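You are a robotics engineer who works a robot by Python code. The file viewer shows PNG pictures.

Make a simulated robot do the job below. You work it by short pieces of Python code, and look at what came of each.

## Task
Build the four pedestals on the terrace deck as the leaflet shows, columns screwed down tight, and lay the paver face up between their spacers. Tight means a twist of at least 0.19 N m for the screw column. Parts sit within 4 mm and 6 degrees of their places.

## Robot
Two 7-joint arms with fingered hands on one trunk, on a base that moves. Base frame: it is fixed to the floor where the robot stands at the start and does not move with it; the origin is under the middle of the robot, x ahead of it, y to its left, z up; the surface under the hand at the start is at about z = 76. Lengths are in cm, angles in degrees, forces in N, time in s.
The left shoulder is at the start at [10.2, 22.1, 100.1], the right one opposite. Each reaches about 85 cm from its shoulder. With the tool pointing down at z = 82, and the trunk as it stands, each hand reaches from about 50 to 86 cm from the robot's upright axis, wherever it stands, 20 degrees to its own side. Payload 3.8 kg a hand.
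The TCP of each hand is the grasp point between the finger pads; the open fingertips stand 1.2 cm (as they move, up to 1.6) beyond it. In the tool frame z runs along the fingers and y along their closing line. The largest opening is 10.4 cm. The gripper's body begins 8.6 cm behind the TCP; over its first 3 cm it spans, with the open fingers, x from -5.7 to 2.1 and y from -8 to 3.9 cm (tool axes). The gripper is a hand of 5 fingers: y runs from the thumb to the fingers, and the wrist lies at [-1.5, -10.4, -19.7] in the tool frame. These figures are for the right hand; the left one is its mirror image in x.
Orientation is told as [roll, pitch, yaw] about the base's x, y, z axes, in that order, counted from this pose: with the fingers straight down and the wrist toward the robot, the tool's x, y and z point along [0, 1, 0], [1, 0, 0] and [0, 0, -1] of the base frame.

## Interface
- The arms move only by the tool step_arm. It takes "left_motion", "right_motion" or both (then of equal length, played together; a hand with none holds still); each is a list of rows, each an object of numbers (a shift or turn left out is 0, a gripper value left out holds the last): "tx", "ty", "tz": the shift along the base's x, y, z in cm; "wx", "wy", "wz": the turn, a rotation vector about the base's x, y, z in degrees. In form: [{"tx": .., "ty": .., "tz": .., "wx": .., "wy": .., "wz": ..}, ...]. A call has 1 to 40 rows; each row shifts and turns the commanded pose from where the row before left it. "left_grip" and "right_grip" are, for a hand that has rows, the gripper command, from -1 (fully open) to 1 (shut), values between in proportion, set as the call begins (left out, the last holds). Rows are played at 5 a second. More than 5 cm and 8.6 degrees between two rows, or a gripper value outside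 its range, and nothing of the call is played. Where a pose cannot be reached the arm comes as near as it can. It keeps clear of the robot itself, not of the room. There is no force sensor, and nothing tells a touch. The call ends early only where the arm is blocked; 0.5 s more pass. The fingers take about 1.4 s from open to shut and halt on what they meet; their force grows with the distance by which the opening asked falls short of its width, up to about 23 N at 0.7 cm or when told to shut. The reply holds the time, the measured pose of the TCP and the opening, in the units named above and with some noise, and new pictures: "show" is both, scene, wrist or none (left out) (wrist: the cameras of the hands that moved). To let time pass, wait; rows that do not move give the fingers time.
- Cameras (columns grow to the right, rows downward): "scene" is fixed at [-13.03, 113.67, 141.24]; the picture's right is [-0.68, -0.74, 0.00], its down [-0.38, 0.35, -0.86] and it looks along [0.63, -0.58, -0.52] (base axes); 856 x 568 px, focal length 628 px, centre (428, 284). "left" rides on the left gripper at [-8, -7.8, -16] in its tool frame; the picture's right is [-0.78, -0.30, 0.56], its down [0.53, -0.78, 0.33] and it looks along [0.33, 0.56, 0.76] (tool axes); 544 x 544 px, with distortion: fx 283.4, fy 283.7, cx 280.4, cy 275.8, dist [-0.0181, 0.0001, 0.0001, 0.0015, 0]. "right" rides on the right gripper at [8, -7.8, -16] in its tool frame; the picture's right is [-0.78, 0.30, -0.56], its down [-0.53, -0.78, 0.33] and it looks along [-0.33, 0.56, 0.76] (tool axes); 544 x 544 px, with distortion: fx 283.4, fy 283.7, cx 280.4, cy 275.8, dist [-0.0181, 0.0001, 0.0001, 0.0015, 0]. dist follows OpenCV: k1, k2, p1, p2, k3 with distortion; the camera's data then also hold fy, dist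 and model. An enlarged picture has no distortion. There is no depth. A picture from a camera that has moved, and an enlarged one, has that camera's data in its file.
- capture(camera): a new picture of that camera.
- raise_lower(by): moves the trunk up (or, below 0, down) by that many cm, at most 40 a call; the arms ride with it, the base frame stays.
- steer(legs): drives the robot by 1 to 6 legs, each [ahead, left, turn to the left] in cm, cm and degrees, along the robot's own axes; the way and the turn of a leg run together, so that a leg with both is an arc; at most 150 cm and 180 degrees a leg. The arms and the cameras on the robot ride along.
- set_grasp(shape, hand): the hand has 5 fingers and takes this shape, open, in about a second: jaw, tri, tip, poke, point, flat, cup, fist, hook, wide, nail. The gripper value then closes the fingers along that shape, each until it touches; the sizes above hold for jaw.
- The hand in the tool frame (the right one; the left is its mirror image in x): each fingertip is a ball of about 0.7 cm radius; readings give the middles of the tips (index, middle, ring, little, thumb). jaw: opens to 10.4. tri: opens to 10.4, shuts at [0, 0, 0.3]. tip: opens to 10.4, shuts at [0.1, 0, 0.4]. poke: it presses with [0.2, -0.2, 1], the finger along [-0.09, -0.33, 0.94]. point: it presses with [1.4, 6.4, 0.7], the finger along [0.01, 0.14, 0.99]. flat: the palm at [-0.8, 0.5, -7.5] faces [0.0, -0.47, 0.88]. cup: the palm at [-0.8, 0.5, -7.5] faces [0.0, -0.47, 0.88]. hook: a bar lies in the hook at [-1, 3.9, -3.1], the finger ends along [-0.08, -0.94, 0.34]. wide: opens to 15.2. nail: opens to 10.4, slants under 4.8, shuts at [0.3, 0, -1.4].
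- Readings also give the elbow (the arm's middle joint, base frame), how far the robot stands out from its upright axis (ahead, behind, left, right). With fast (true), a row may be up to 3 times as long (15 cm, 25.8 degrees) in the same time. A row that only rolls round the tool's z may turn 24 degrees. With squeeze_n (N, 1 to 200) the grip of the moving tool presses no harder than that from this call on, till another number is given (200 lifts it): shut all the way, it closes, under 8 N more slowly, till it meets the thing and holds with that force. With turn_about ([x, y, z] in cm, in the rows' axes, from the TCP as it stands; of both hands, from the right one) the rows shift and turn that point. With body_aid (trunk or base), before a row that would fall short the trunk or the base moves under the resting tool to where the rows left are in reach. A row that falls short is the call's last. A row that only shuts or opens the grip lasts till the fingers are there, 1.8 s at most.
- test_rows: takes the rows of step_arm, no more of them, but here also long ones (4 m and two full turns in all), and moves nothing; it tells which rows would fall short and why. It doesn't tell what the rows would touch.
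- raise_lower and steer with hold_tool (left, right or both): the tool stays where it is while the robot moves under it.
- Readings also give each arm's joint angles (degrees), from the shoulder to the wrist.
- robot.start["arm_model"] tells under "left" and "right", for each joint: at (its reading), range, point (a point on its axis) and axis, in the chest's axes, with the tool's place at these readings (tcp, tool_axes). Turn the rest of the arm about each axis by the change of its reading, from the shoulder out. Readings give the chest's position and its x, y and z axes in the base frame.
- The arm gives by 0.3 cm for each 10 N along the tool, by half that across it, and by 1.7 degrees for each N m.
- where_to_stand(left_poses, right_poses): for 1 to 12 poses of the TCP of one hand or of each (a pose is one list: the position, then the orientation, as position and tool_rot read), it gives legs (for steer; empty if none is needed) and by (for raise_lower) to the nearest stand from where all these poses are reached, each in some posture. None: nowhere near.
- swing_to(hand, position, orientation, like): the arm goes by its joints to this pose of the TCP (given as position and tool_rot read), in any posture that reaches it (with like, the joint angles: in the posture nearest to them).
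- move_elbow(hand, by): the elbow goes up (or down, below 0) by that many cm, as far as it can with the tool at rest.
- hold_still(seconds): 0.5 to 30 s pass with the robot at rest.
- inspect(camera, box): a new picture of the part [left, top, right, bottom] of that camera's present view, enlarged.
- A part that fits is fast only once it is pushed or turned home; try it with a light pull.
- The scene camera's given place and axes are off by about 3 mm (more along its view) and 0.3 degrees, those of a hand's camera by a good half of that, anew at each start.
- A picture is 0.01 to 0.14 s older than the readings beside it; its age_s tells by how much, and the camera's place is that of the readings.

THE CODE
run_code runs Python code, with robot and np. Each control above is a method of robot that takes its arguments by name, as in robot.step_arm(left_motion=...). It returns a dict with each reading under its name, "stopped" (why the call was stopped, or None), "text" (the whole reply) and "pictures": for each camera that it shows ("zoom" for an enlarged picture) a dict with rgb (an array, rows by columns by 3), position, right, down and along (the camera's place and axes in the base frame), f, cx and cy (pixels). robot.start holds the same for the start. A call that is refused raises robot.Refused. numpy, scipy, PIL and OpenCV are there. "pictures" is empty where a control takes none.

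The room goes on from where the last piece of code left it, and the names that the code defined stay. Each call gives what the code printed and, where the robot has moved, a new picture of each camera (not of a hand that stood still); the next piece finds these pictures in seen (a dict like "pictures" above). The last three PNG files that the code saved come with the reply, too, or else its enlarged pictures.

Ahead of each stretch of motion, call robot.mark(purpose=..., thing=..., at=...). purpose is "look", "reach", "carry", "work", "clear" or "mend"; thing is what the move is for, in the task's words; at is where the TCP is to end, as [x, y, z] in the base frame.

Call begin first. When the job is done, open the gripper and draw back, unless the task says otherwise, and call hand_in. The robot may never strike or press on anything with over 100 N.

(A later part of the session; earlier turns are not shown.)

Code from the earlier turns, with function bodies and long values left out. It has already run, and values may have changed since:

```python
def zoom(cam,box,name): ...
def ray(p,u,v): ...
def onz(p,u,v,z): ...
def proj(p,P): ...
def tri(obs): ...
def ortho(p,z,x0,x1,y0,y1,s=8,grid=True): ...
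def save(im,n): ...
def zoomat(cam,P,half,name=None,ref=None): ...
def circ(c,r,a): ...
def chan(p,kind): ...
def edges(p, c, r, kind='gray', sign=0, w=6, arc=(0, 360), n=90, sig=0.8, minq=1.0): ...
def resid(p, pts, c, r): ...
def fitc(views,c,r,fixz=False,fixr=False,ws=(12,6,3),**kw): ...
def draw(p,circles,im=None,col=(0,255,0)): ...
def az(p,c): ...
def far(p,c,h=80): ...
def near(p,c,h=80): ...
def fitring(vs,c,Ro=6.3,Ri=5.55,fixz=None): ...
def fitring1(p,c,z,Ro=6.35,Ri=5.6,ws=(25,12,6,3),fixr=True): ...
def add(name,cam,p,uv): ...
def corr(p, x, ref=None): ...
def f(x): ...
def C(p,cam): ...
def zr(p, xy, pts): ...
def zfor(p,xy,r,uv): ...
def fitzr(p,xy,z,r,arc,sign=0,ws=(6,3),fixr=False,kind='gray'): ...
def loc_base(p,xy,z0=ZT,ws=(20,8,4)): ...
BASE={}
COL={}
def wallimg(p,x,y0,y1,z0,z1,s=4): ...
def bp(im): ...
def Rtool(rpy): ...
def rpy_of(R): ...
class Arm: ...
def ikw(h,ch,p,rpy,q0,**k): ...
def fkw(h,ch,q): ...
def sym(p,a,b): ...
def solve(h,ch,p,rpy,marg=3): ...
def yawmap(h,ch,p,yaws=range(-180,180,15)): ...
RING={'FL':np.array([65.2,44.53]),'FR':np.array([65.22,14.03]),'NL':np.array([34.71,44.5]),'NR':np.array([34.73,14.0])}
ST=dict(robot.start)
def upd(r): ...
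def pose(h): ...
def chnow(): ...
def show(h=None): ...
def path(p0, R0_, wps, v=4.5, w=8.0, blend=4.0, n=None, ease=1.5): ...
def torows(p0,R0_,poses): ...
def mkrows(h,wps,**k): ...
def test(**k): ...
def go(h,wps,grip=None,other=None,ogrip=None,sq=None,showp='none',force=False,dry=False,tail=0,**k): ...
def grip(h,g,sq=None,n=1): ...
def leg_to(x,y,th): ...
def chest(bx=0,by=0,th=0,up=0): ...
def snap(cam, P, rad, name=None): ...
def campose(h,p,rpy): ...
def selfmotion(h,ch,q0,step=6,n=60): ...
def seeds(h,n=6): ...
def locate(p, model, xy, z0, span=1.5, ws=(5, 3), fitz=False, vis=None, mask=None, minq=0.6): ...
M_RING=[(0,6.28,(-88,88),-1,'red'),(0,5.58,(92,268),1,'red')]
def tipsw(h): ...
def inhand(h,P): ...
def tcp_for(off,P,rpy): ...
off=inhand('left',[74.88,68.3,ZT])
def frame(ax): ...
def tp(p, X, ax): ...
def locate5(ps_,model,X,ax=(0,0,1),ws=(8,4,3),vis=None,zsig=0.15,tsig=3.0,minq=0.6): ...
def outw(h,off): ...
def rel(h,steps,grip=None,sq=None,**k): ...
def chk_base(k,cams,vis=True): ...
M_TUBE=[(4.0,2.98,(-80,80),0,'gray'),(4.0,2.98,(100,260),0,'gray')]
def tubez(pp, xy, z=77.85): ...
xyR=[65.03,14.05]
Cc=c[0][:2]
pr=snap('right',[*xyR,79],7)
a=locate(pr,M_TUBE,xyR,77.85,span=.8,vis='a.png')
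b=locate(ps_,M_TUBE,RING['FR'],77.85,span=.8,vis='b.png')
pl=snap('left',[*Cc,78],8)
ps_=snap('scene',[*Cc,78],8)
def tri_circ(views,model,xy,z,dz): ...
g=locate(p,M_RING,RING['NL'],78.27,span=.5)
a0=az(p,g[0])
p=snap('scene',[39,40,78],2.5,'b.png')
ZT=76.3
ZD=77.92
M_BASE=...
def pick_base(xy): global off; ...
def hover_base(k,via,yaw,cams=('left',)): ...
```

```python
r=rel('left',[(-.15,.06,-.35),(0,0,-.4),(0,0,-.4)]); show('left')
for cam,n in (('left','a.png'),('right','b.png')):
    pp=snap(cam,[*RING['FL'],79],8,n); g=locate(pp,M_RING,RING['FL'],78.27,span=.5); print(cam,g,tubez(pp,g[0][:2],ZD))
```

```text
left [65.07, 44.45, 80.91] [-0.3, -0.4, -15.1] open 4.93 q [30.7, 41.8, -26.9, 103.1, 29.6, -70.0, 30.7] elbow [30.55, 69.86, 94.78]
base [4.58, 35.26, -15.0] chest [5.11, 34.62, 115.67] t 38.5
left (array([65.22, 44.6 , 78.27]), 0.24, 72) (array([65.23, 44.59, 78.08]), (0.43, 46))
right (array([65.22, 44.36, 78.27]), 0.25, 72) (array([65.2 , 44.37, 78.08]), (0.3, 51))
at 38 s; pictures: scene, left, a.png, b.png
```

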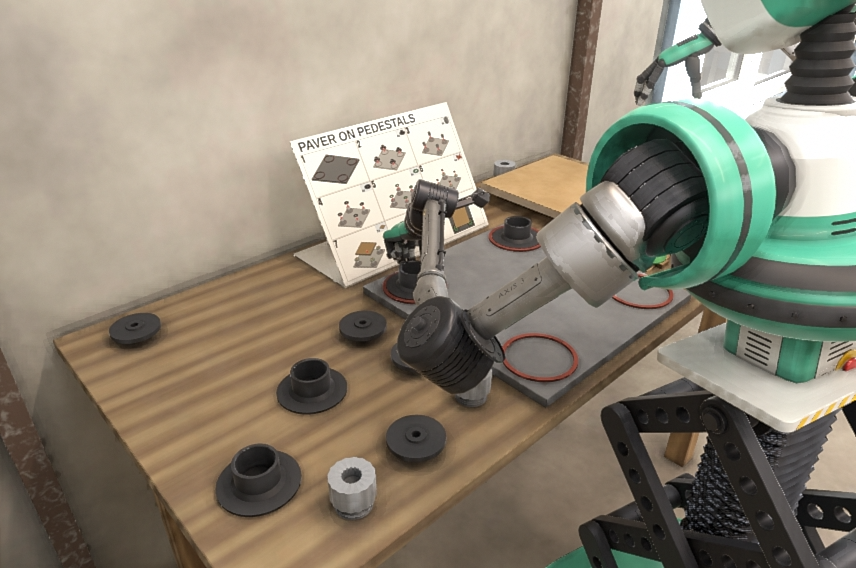

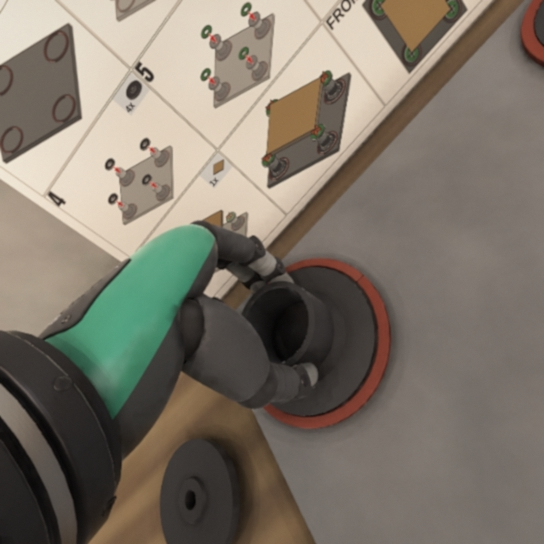

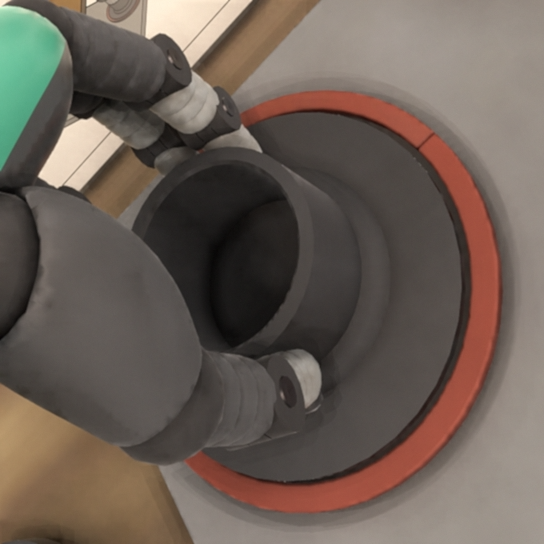

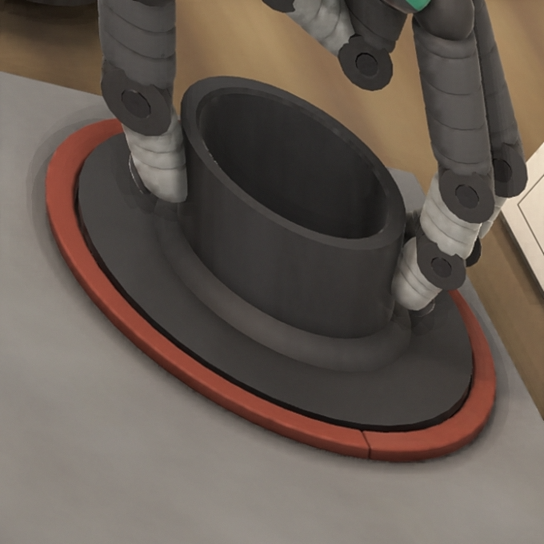

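```python
robot.mark(purpose='clear',thing='base',at=[62,52,90])
grip('left',-0.7); p0,_=pose('left')
go('left',[(p0+[0,0,6],None),([63,54,90],[0,0,-5])],blend=3); show('left')
for cam,n in (('left','a.png'),('right','b.png')):
    pp=snap(cam,[*RING['FL'],79],8,n); g=locate(pp,M_RING,RING['FL'],78.27,span=.5); print(cam,g,tubez(pp,g[0][:2],ZD))
for st in ((-5,32,0,13),(-8,34,0,13),(-10,36,0,13)):
    ch=chest(*st); print(st)
    print('                          '+''.join('|' if y%90==0 else ' ' for y in range(-180,180,15)))
    for k,xy in {**BASE,**RING,**COL}.items():
        if k in ('A','B','NL','NR','C1','C2','FL'): print('%-25s'%k,yawmap('left',ch,[*xy,79 if k not in RING else 82]))
```

```text
left [63.17, 54.11, 89.88] [0.2, -0.1, -4.9] open 9.02 q [24.1, 56.4, -11.4, 115.3, 40.2, -79.7, 36.8] elbow [28.31, 76.33, 100.2]
base [4.59, 35.26, -15.0] chest [5.35, 34.67, 115.73] t 41.7
left (array([65.26, 44.48, 78.27]), 0.47, 113) (array([65.26, 44.48, 78.09]), (0.39, 58))
right (array([64.99, 44.52, 78.27]), 0.24, 78) (array([64.99, 44.52, 78.08]), (0.4, 50))
(-5, 32, 0, 13)
                          |     |     |     |     
A                         .........#############..
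B                         ........#############...
FL                        .........#######........
NL                        ##################....##
NR                        ..#############.........
C1                        ########################
C2                        ####################..##
(-8, 34, 0, 13)
                          |     |     |     |     
A                         .........#############..
B                         .........###########....
FL                        ..........#####.........
NL                        ###################...##
NR                        ...###########..........
C1                        ########################
C2                        ####################..##
(-10, 36, 0, 13)
                          |     |     |     |     
A                         .........############...
B                         .........##########.....
FL                        ........................
NL                        ###################...##
NR                        ....#########...........
C1                        ########################
C2                        ####################..##
at 42 s; pictures: scene, left, a.png, b.png
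```

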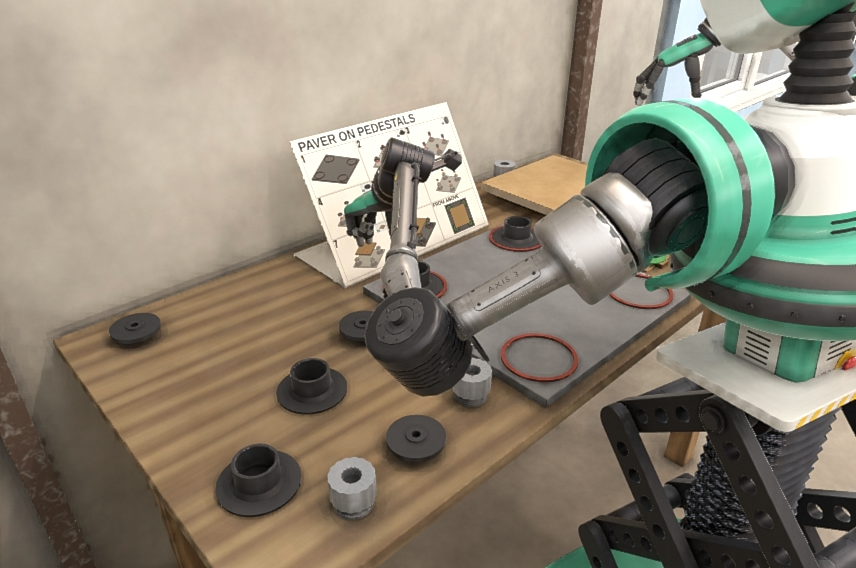

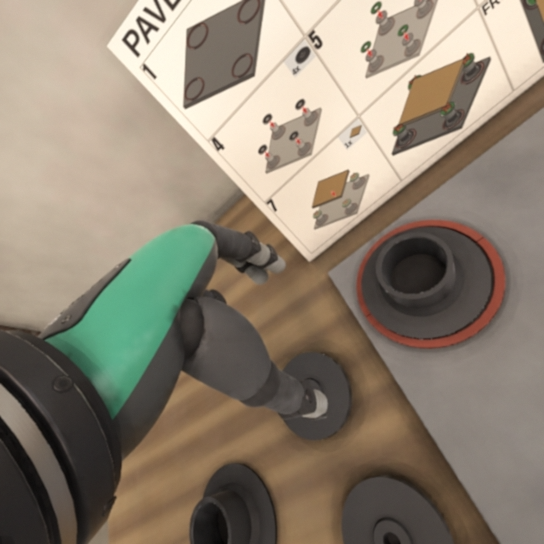

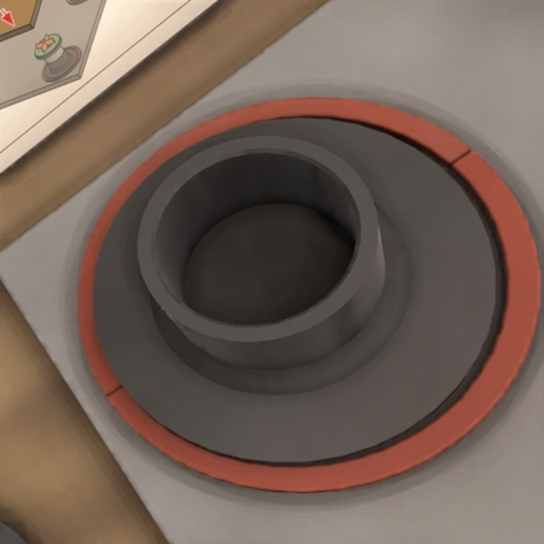

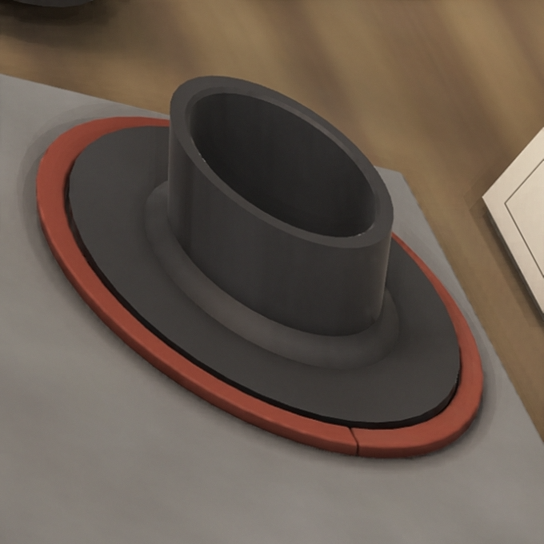

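```python
def relring(cam,k,rad=7,name=None):
    # picture shifted so that the ring lies at its known place
    pp=snap(cam,[*RING[k],79],rad,name); g=locate(pp,M_RING,RING[k],78.27,span=.5)
    q=dict(pp); q['position']=pp['position']+np.r_[RING[k]-g[0][:2],0]; return q
M_B2=[(4.0,2.98,(-80,80),0,'gray'),(4.0,2.98,(100,260),0,'gray'),(0.35,5.5,(100,260),-1,'gray'),(0.35,5.5,(50,85),1,'red'),(0.35,5.5,(-85,-50),1,'red')]
V=[relring('left','FL'),relring('right','FL')]
np.set_printoptions(precision=3)
print('FL',locate5(V,M_B2,[*RING['FL'],78.08],vis='a.png',zsig=1,ws=(4,3)))
V=[relring('right','FR'),relring('scene','FR',name='c.png')]
print('FR',locate5(V,M_B2,[*RING['FR'],78.05],vis='b.png',zsig=1,ws=(4,3)))
np.set_printoptions(precision=2)
```

```text
FL (array([65.307, 44.629, 78.128]), array([-0.019, -0.018,  1.   ]), 0.25, 320)
FR (array([65.26 , 14.049, 78.002]), array([-0.003,  0.003,  1.   ]), 0.24, 323)
at 42 s; pictures: a.png, c.png, b.png
```

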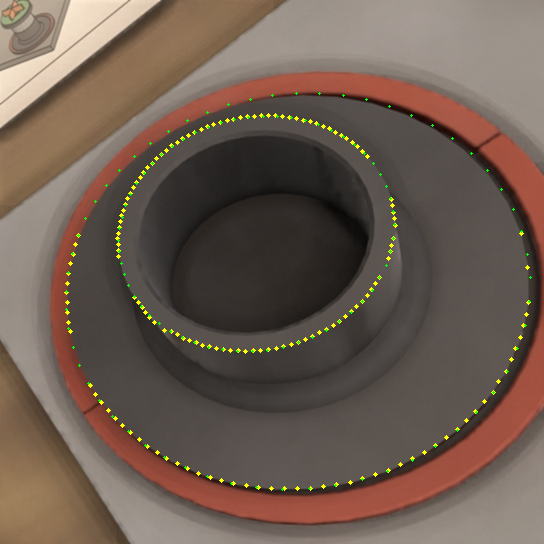

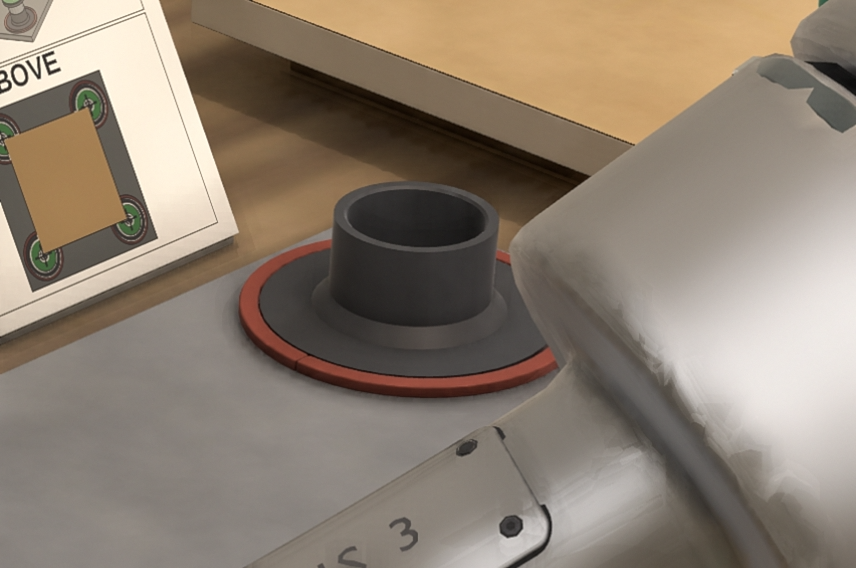

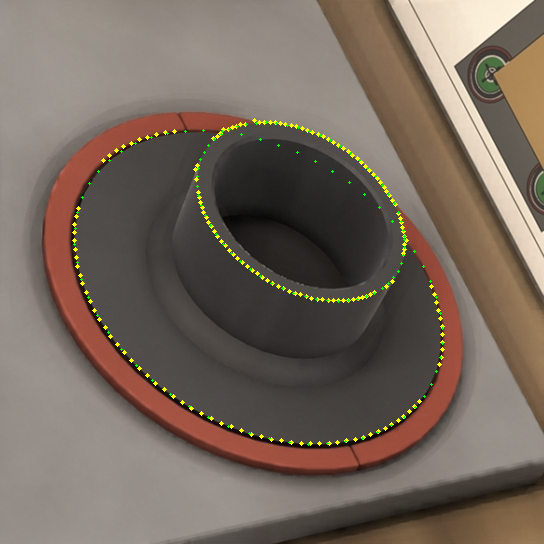

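```python
robot.mark(purpose='mend',thing='base',at=[65.2,44.5,80.9])
go('left',[([65.15,44.6,86],[0,0,-15]),([65.15,44.6,80.9],None)],blend=3,v=4); show('left')
grip('left',1,sq=8); show('left')
def seat(k,cams,z=78.05):
    V=[relring(c,k) for c in cams]
    r=locate5(V,M_B2,[*RING[k],z],vis='a.png',zsig=1,ws=(6,4,3)); save(V[-1]['rgb'],'b.png')
    print(k,'offset',(r[0][:2]-RING[k]).round(2),'z',r[0][2].round(2),'tilt deg',np.degrees(r[1][:2]).round(1),r[2:]); return r
seat('FL',['left','right'])
```

```text
left [64.94, 44.62, 80.91] [-0.2, 0.6, -14.9] open 9.02 q [31.2, 42.1, -27.5, 103.0, 30.2, -70.8, 30.9] elbow [30.64, 69.89, 95.58]
base [4.59, 35.27, -15.0] chest [5.34, 34.67, 115.73] t 43.3
left [64.97, 44.63, 80.86] [-0.2, 0.5, -14.9] open 5.79 q [31.2, 42.0, -27.5, 102.9, 30.1, -70.8, 30.9] elbow [30.64, 69.89, 95.58]
base [4.59, 35.27, -15.0] chest [5.35, 34.67, 115.73] t 45.4
FL offset [-0.04  0.03] z 77.96 tilt deg [-0.3  0.2] (0.31, 293)
at 45 s; pictures: scene, left, a.png, b.png
```

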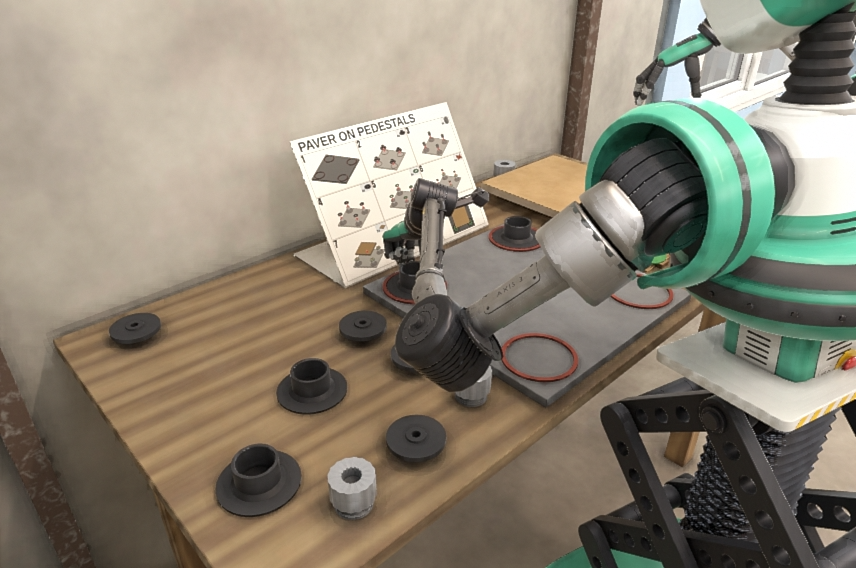

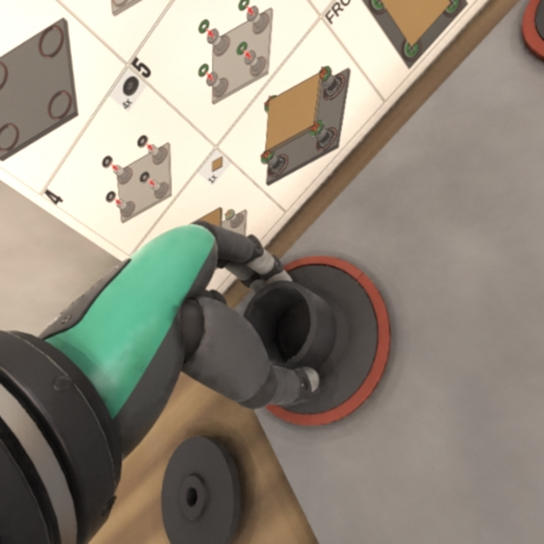

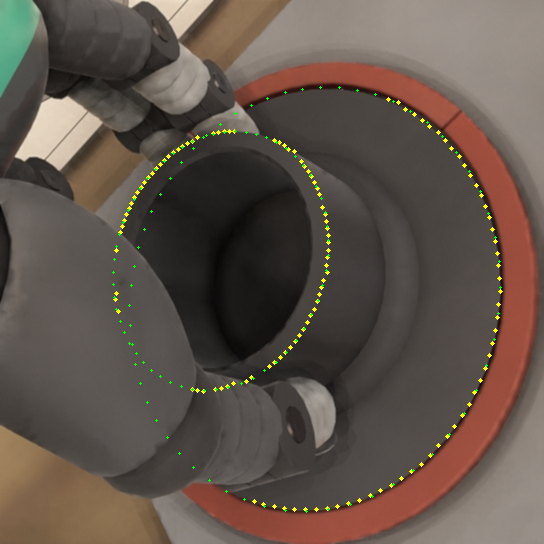

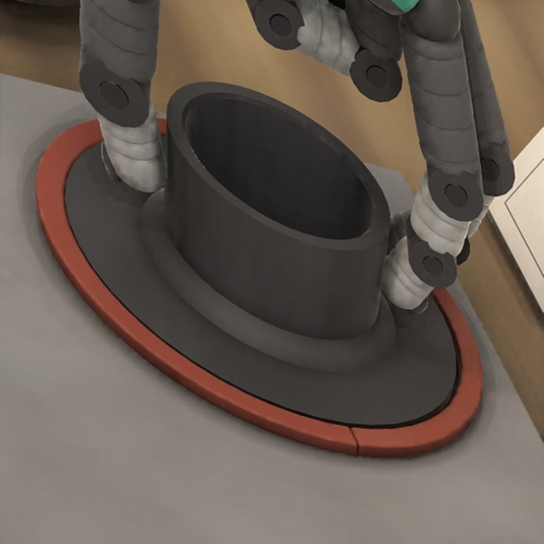

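```python
robot.mark(purpose='clear',thing='base',at=[65,48,88])
grip('left',-0.7); p0,_=pose('left')
go('left',[(p0+[0,0,5.5],None),([64,52,89],[0,0,-10])],blend=3)
seat('FL',['left','right'])
robot.mark(purpose='reach',thing='base',at=[*map(float,BASE['B']),79.2])
upd(robot.steer(legs=[leg_to(-6,31,0)])); show()
B=locate(snap('scene',[*BASE['B'],78],9),M_BASE,BASE['B'],ZT); print(B); B=B[0][:2]
go('left',[([*B,87],[0,0,10]),([*B,83.5],None)],blend=2.5); show('left')
print(locate(snap('left',[*B,78],9),M_BASE,B,ZT,vis='c.png'),locate(snap('scene',[*B,78],9),M_BASE,B,ZT))
```

```text
FL offset [-0.03  0.02] z 77.97 tilt deg [-0.5  0.1] (0.26, 326)
left [47.02, 62.64, 88.88] [0.3, -0.2, 5.0] open 8.92 q [27.7, 53.9, -15.8, 112.4, 40.1, -77.5, 32.5] elbow [7.54, 75.98, 99.53]
right [50.64, -4.84, 105.96] [0.0, 0.3, 50.1] open 10.37 q [74.3, 56.5, -34.9, 76.6, 90.5, -90.7, -36.0] elbow [15.74, -14.85, 110.54]
base [-6.17, 30.61, 0.4] chest [-5.0, 30.83, 115.71] t 49.1
(array([54.78, 75.44, 76.3 ]), 0.27, 185)
left [54.74, 75.31, 83.6] [-0.1, -0.1, 9.7] open 8.92 q [39.0, 48.4, -17.6, 77.8, 43.1, -63.8, 13.2] elbow [11.6, 74.28, 99.06]
base [-6.18, 30.61, 0.3] chest [-5.23, 30.67, 115.78] t 50.8
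(array([54.81, 75.43, 76.3 ]), 0.73, 136) (array([54.78, 75.45, 76.3 ]), 0.26, 175)
at 51 s; pictures: scene, right, left, a.png, b.png, c.png
```

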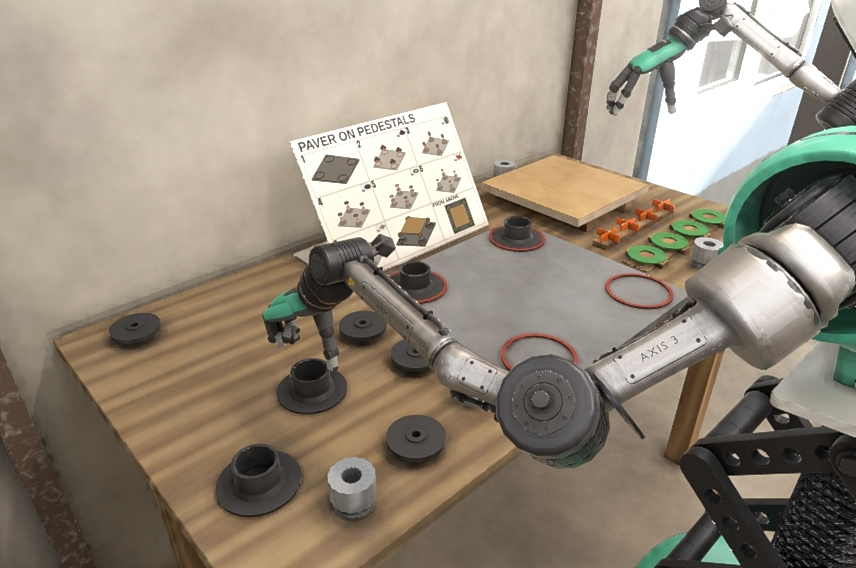

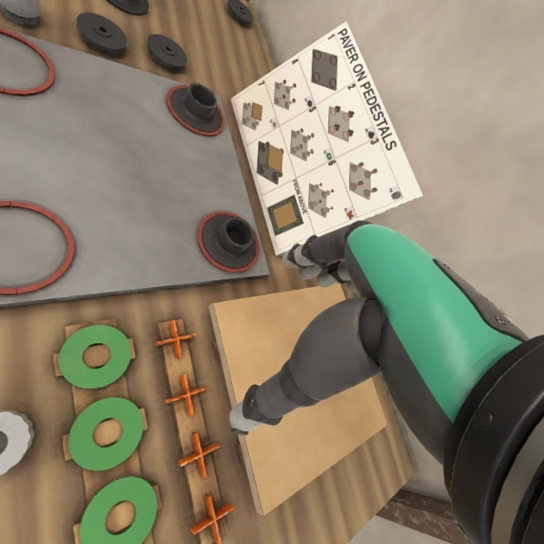

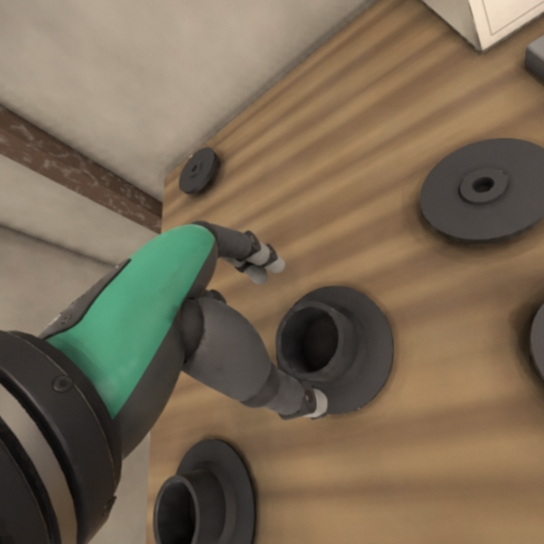

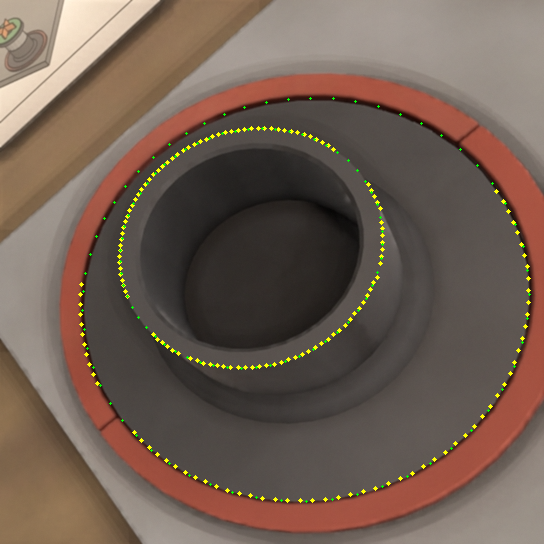

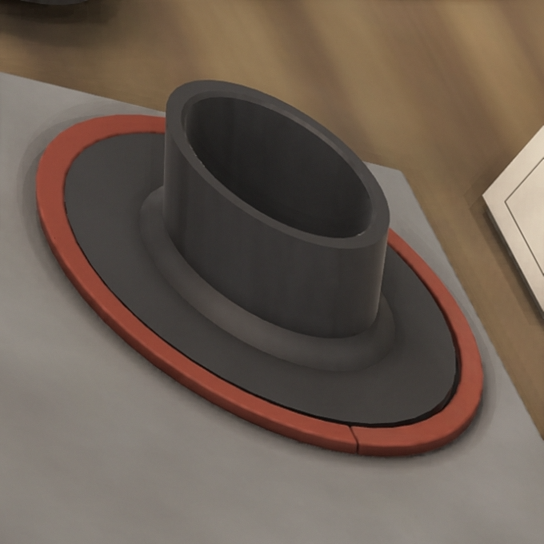

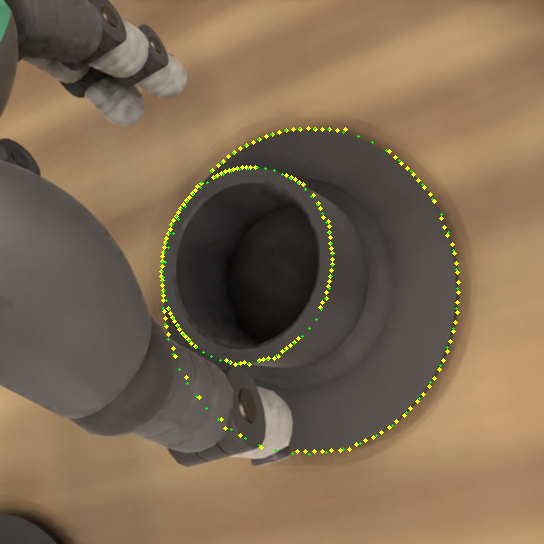

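```python
pick_base([54.8,75.44])
o=hover_base('NR',[7,([47,45,87],[0,0,-15])],-45,('left','right'))
```

```text
left [55.04, 75.52, 79.19] [0.0, -0.1, 9.7] open 5.42 q [37.2, 46.0, -18.6, 73.2, 41.7, -58.2, 11.8] elbow [11.59, 73.15, 98.53]
base [-6.18, 30.61, 0.3] chest [-5.22, 30.67, 115.78] t 54.6
held (array([54.88, 75.46, 76.3 ]), 0.85, 101) [-0.03 -0.17  2.89]
left [34.83, 13.86, 82.0] [0.2, 0.0, -44.9] open 4.93 q [44.0, 3.3, -63.4, 99.7, 19.5, -77.6, 26.0] elbow [17.34, 51.79, 92.38]
base [-6.18, 30.62, 0.3] chest [-5.2, 30.68, 115.76] t 58.7
left base (array([34.88, 13.96, 78.97]), array([ 0.02, -0.  ,  1.  ]), 0.47, 114) ring (array([34.76, 13.75, 78.27]), 0.28, 67) -> shift [-0.12 -0.22]
right base (array([34.7, 13.6, 79.1]), array([0.02, 0.14, 0.99]), 1.17, 47) ring (array([34.7 , 14.17, 78.27]), 0.24, 48) -> shift [-0.    0.57]
at 59 s; pictures: scene, left, a.png, b.png
```

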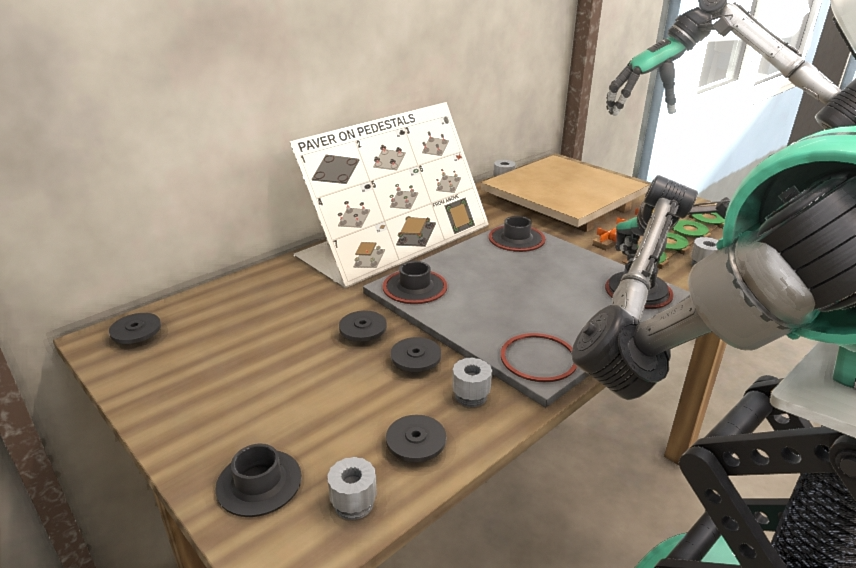

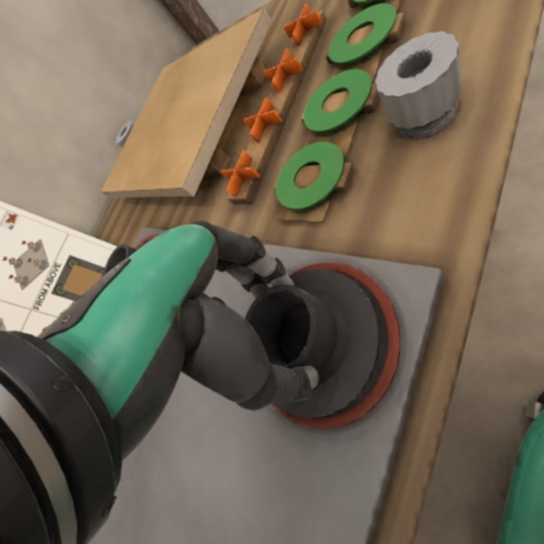

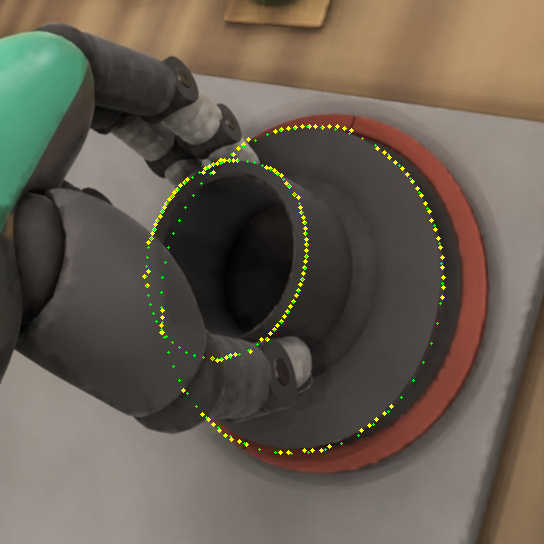

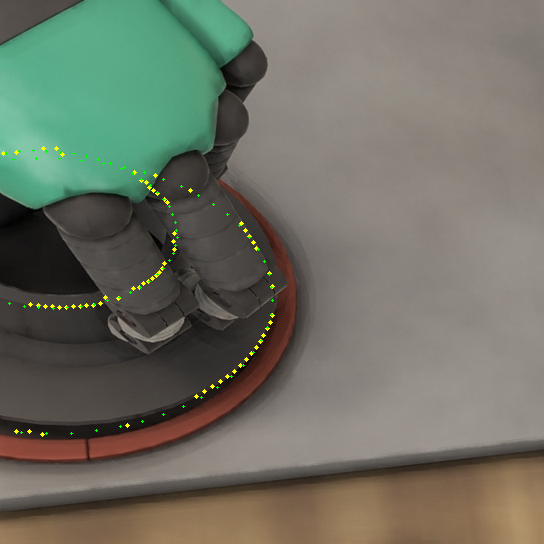

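```python
r=rel('left',[(-.14,-.22,-.3),(0,0,-.45),(0,0,-.4)]); show('left')
seat('NR',['left','scene'],78.0)
```

```text
left [34.48, 13.66, 81.0] [0.0, -0.2, -44.8] open 4.93 q [43.1, 3.3, -64.1, 98.9, 18.5, -76.1, 26.2] elbow [16.7, 51.79, 91.94]
base [-6.18, 30.62, 0.3] chest [-5.25, 30.67, 115.76] t 59.8
NR offset [ 0.02 -0.04] z 77.99 tilt deg [-0.1  0.2] (0.48, 251)
at 60 s; pictures: scene, left, a.png, b.png
```

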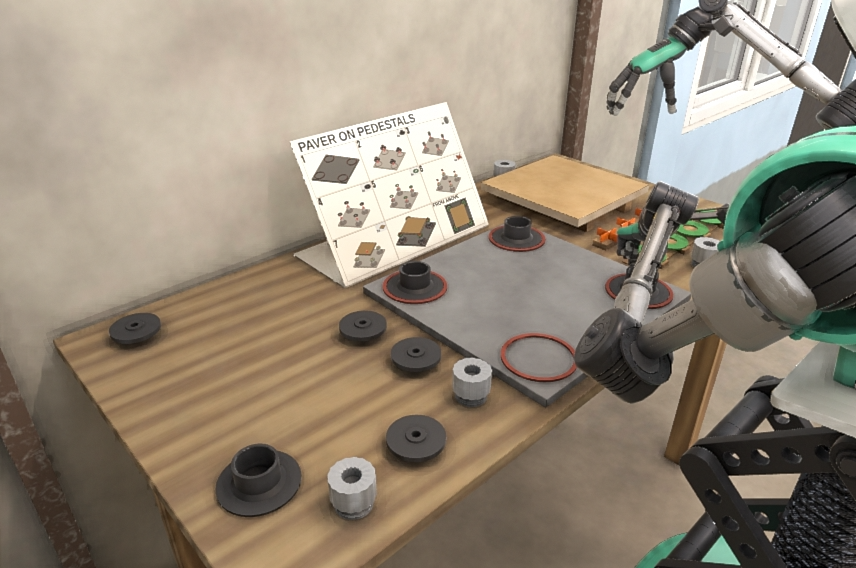

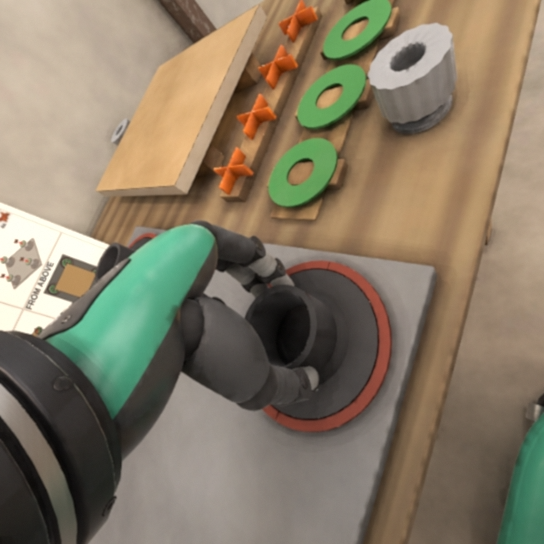

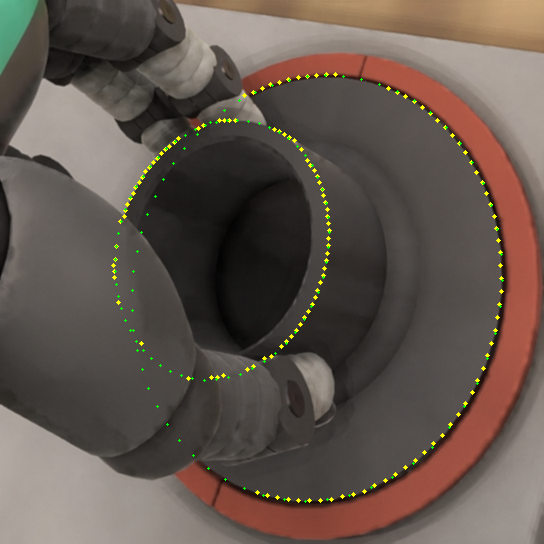

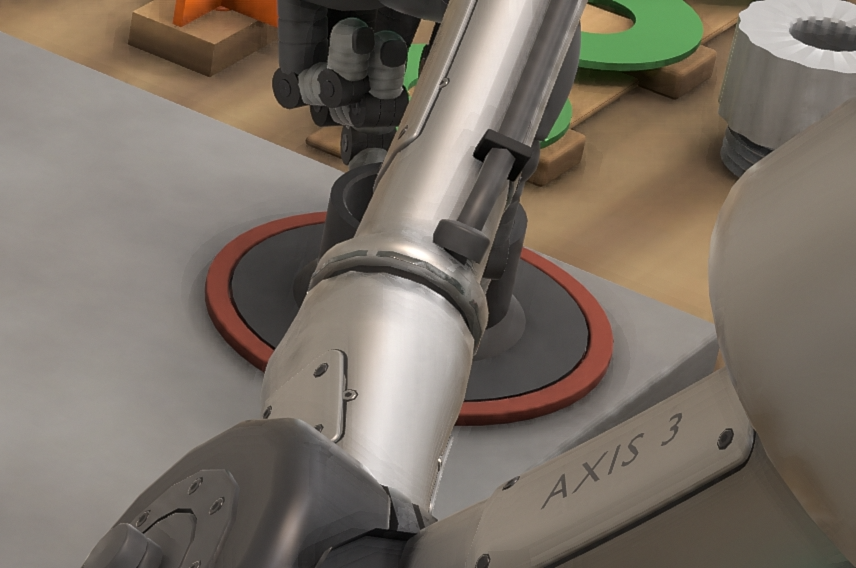

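```python
robot.mark(purpose='clear',thing='base',at=[35,14,87])
grip('left',-0.7); p0,_=pose('left')
A=locate(snap('scene',[*BASE['A'],78],9),M_BASE,BASE['A'],ZT); print(A); A=A[0][:2]
robot.mark(purpose='reach',thing='base',at=[*map(float,A),79.2])
go('left',[(p0+[0,0,7],None),([44,50,89],[0,0,-15]),([*A,88],[0,0,15]),([*A,83.5],None)],blend=4); show('left')
print(locate(snap('left',[*A,78],9),M_BASE,A,ZT,vis='c.png'),locate(snap('scene',[*A,78],9),M_BASE,A,ZT))
seat('NR',['scene','right'],78.0)
```

```text
(array([44.06, 90.94, 76.3 ]), 0.26, 188)
left [44.0, 91.15, 83.54] [0.0, 0.1, 14.8] open 8.96 q [12.5, 62.2, 7.0, 76.6, 60.4, -57.5, -0.4] elbow [2.66, 79.36, 102.55]
base [-6.18, 30.61, 0.3] chest [-5.23, 30.66, 115.82] t 66.1
(array([43.97, 90.93, 76.3 ]), 0.76, 145) (array([44.06, 90.94, 76.3 ]), 0.26, 167)
NR offset [-0. -0.] z 78.01 tilt deg [0.  0.2] (0.48, 274)
at 66 s; pictures: scene, left, c.png, a.png, b.png
```

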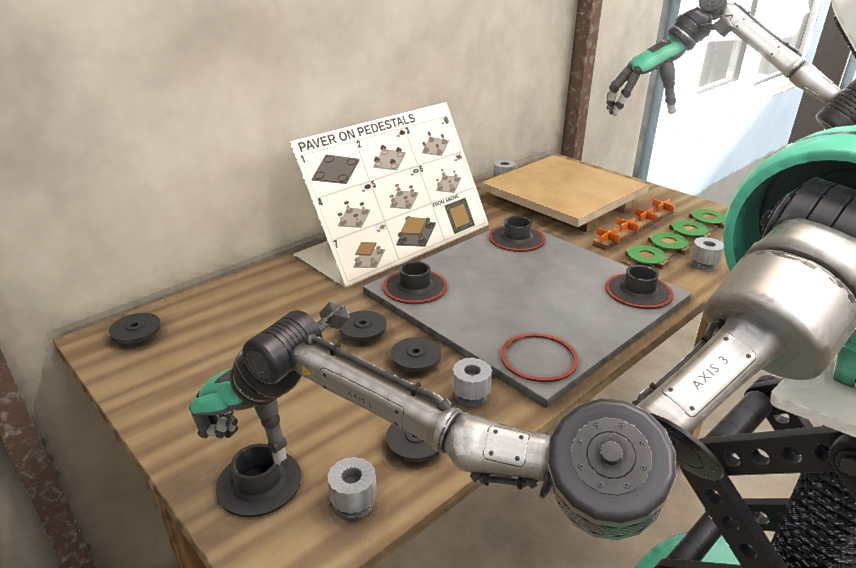

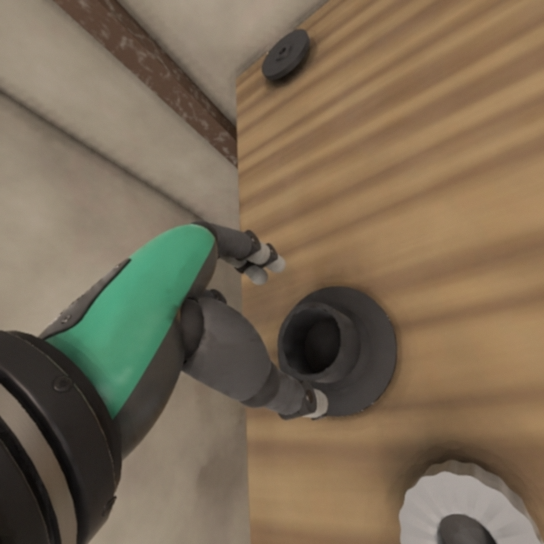

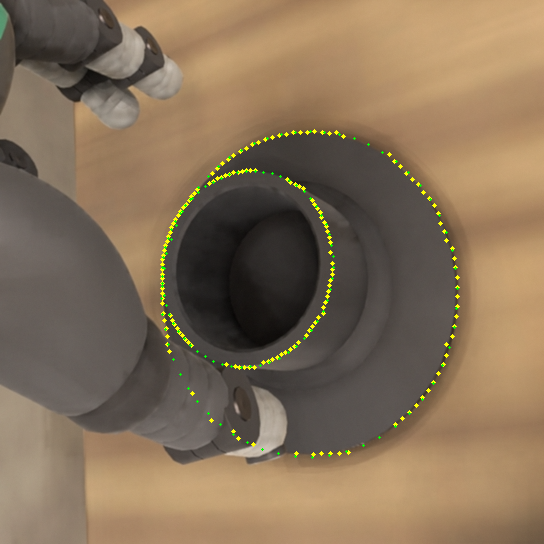

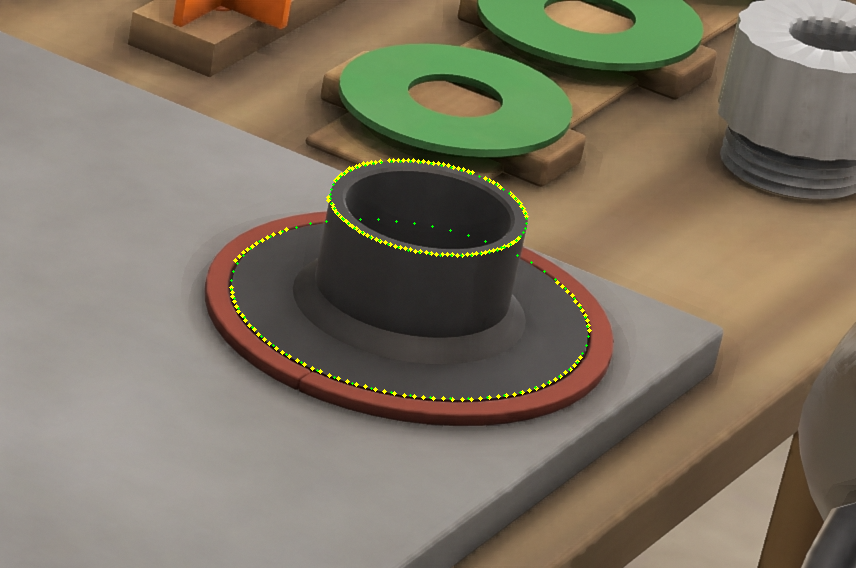

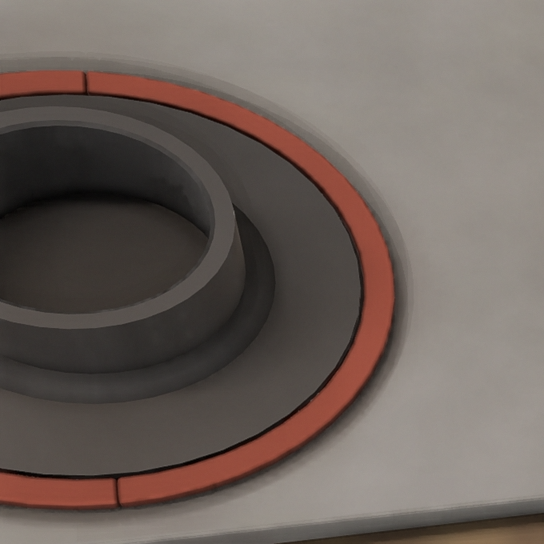

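```python
def predict(h,wps,ch=None,q=None,**k):
    ch=ch or chnow(); q=np.array(ST[h+'_joint angles'] if q is None else q,float); p0,R,_=fkw(h,ch,q); out=[]
    for p,R in path(p0,R,wps,**k):
        q,e=ikw(h,ch,p,rpy_of(R),q); P=fkw(h,ch,q)[2]; out.append((q,e,P[3],P[5]))
    el=np.array([o[2] for o in out]); i=np.argmin(el[:,2]-np.clip(18-el[:,0],0,None)*-2)
    print('pred: max err %.2f'%max(o[1] for o in out),'end q',out[-1][0].round(0),'critical elbow',el[i].round(1)); return out
predict('left',[([44,91,87],None),([41,60,88],[0,0,-15]),([34.7,44.5,87],[0,0,-35]),([34.7,44.5,81],None)])
pick_base([44.02,90.93])
o=hover_base('NL',[8,([41,60,88.5],[0,0,-15])],-35,('left','scene'))
```

```text
pred: max err 0.01 end q [ 14.  50. -28. 130.  39. -66.  13.] critical elbow [ 4.9 75.  97.2]
left [44.27, 90.81, 79.23] [0.1, 0.0, 14.8] open 5.29 q [13.3, 58.7, 4.2, 73.1, 58.4, -53.1, -2.1] elbow [3.31, 77.77, 100.85]
base [-6.18, 30.61, 0.3] chest [-5.23, 30.68, 115.82] t 69.3
held (array([44.09, 90.94, 76.3 ]), 0.94, 101) [ 0.16 -0.15  2.93]
left [34.5, 44.15, 82.04] [-0.2, -0.2, -35.0] open 4.86 q [14.8, 49.6, -27.5, 131.2, 39.7, -67.8, 14.3] elbow [3.55, 74.15, 95.86]
base [-6.18, 30.61, 0.3] chest [-5.2, 30.66, 115.75] t 72.9
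left base (array([34.2 , 44.25, 79.6 ]), array([-0.  , -0.01,  1.  ]), 0.84, 70) ring (array([34.73, 44.32, 78.27]), 0.42, 60) -> shift [0.53 0.07]
scene base (array([32.47, 47.47, 81.77]), array([ 0.02, -0.01,  1.  ]), 1.01, 79) ring (array([34.73, 44.48, 78.27]), 0.24, 55) -> shift [ 2.26 -2.99]
at 73 s; pictures: scene, left, a.png, b.png
```

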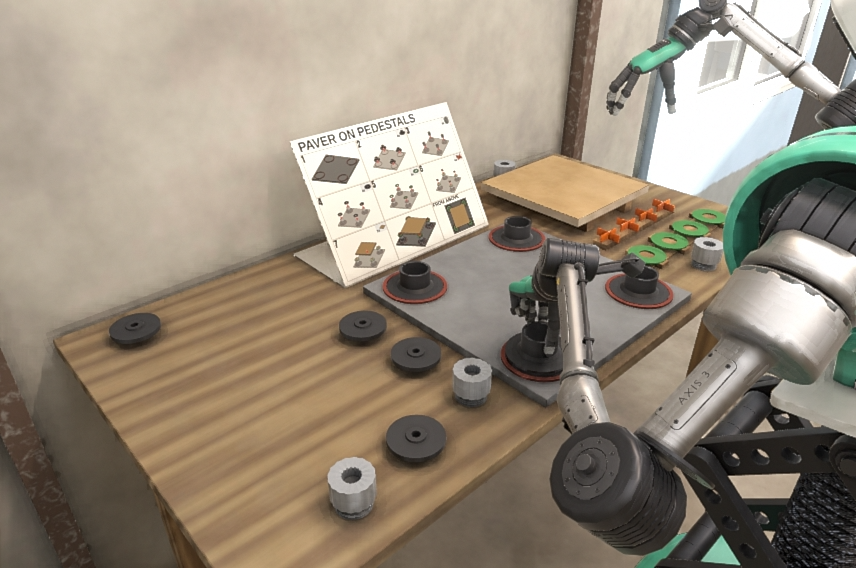

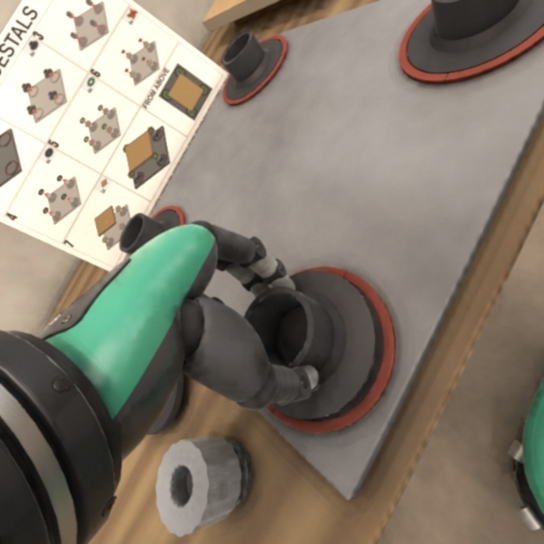

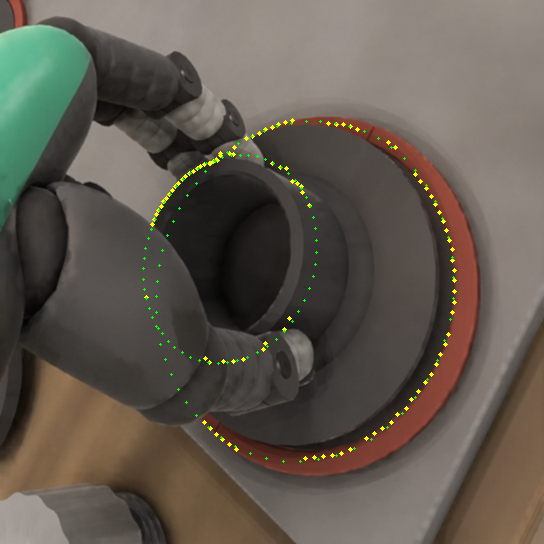

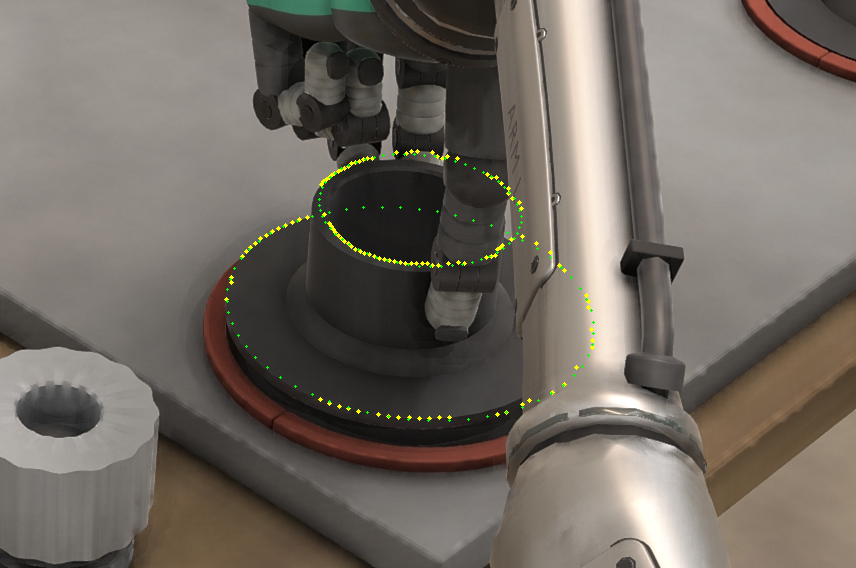

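```python
M_B3=[(4.0,2.98,(-80,80),0,'gray'),(4.0,2.98,(100,260),-1,'gray'),(0.35,5.5,(110,250),-1,'gray'),(0.35,5.5,(60,100),0,'gray'),(0.35,5.5,(-100,-60),0,'gray')]
X=outw('left',off); print(X)
V=[]
for cam,n in (('left','a.png'),('scene','b.png')):
    pp=relring(cam,'NL',8); V.append(pp)
    b=locate(pp,M_B3,X,X[2],span=.8,vis=n); print(cam,b,RING['NL']-b[0][:2])
print(locate5(V,M_B3,b[0],ws=(4,3)))
```

```text
[34.48 44.35 79.11]
left (array([34.79, 44.56, 79.11]), 0.91, 66) [-0.08 -0.06]
scene (array([34.76, 44.8 , 79.11]), 0.42, 104) [-0.05 -0.3 ]
(array([34.74, 44.7 , 79.12]), array([0.01, 0.02, 1.  ]), 0.33, 146)
at 73 s; pictures: a.png, b.png
```

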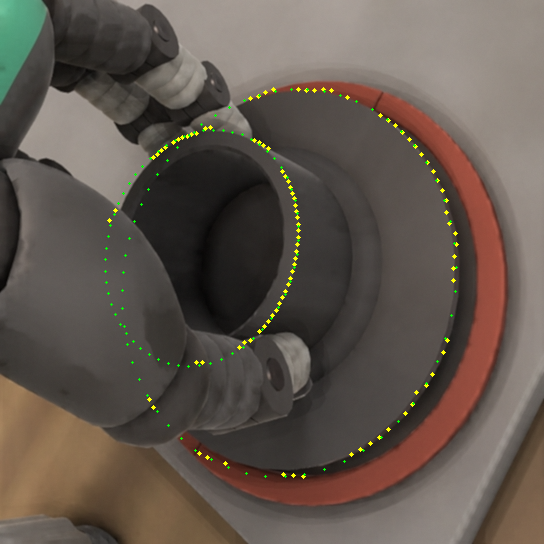

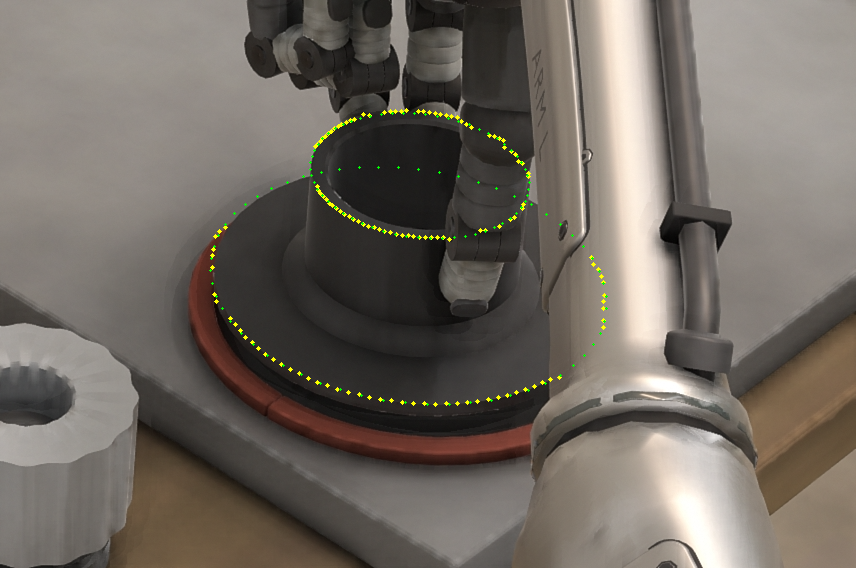

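```python
b=locate5(V,M_B3,[34.74,44.7,79.12],ax=(.01,.02,1),ws=(4,3,2),zsig=1); print(b)
d=RING['NL']-b[0][:2]
r=rel('left',[(d[0],d[1],-.35),(0,0,-.45),(0,0,-.5)]); show('left')
seat('NL',['left','scene'],78.0)
```

```text
(array([34.79, 44.6 , 79.05]), array([0.01, 0.02, 1.  ]), 0.39, 179)
left [34.53, 44.04, 81.08] [0.1, -0.5, -34.9] open 4.93 q [13.9, 49.4, -28.0, 130.2, 38.8, -66.1, 13.8] elbow [3.36, 73.71, 95.56]
base [-6.19, 30.61, 0.3] chest [-5.36, 30.49, 115.86] t 73.9
NL offset [0.18 0.07] z 78.15 tilt deg [-2.  -0.7] (0.47, 232)
at 74 s; pictures: scene, left, a.png, b.png
```

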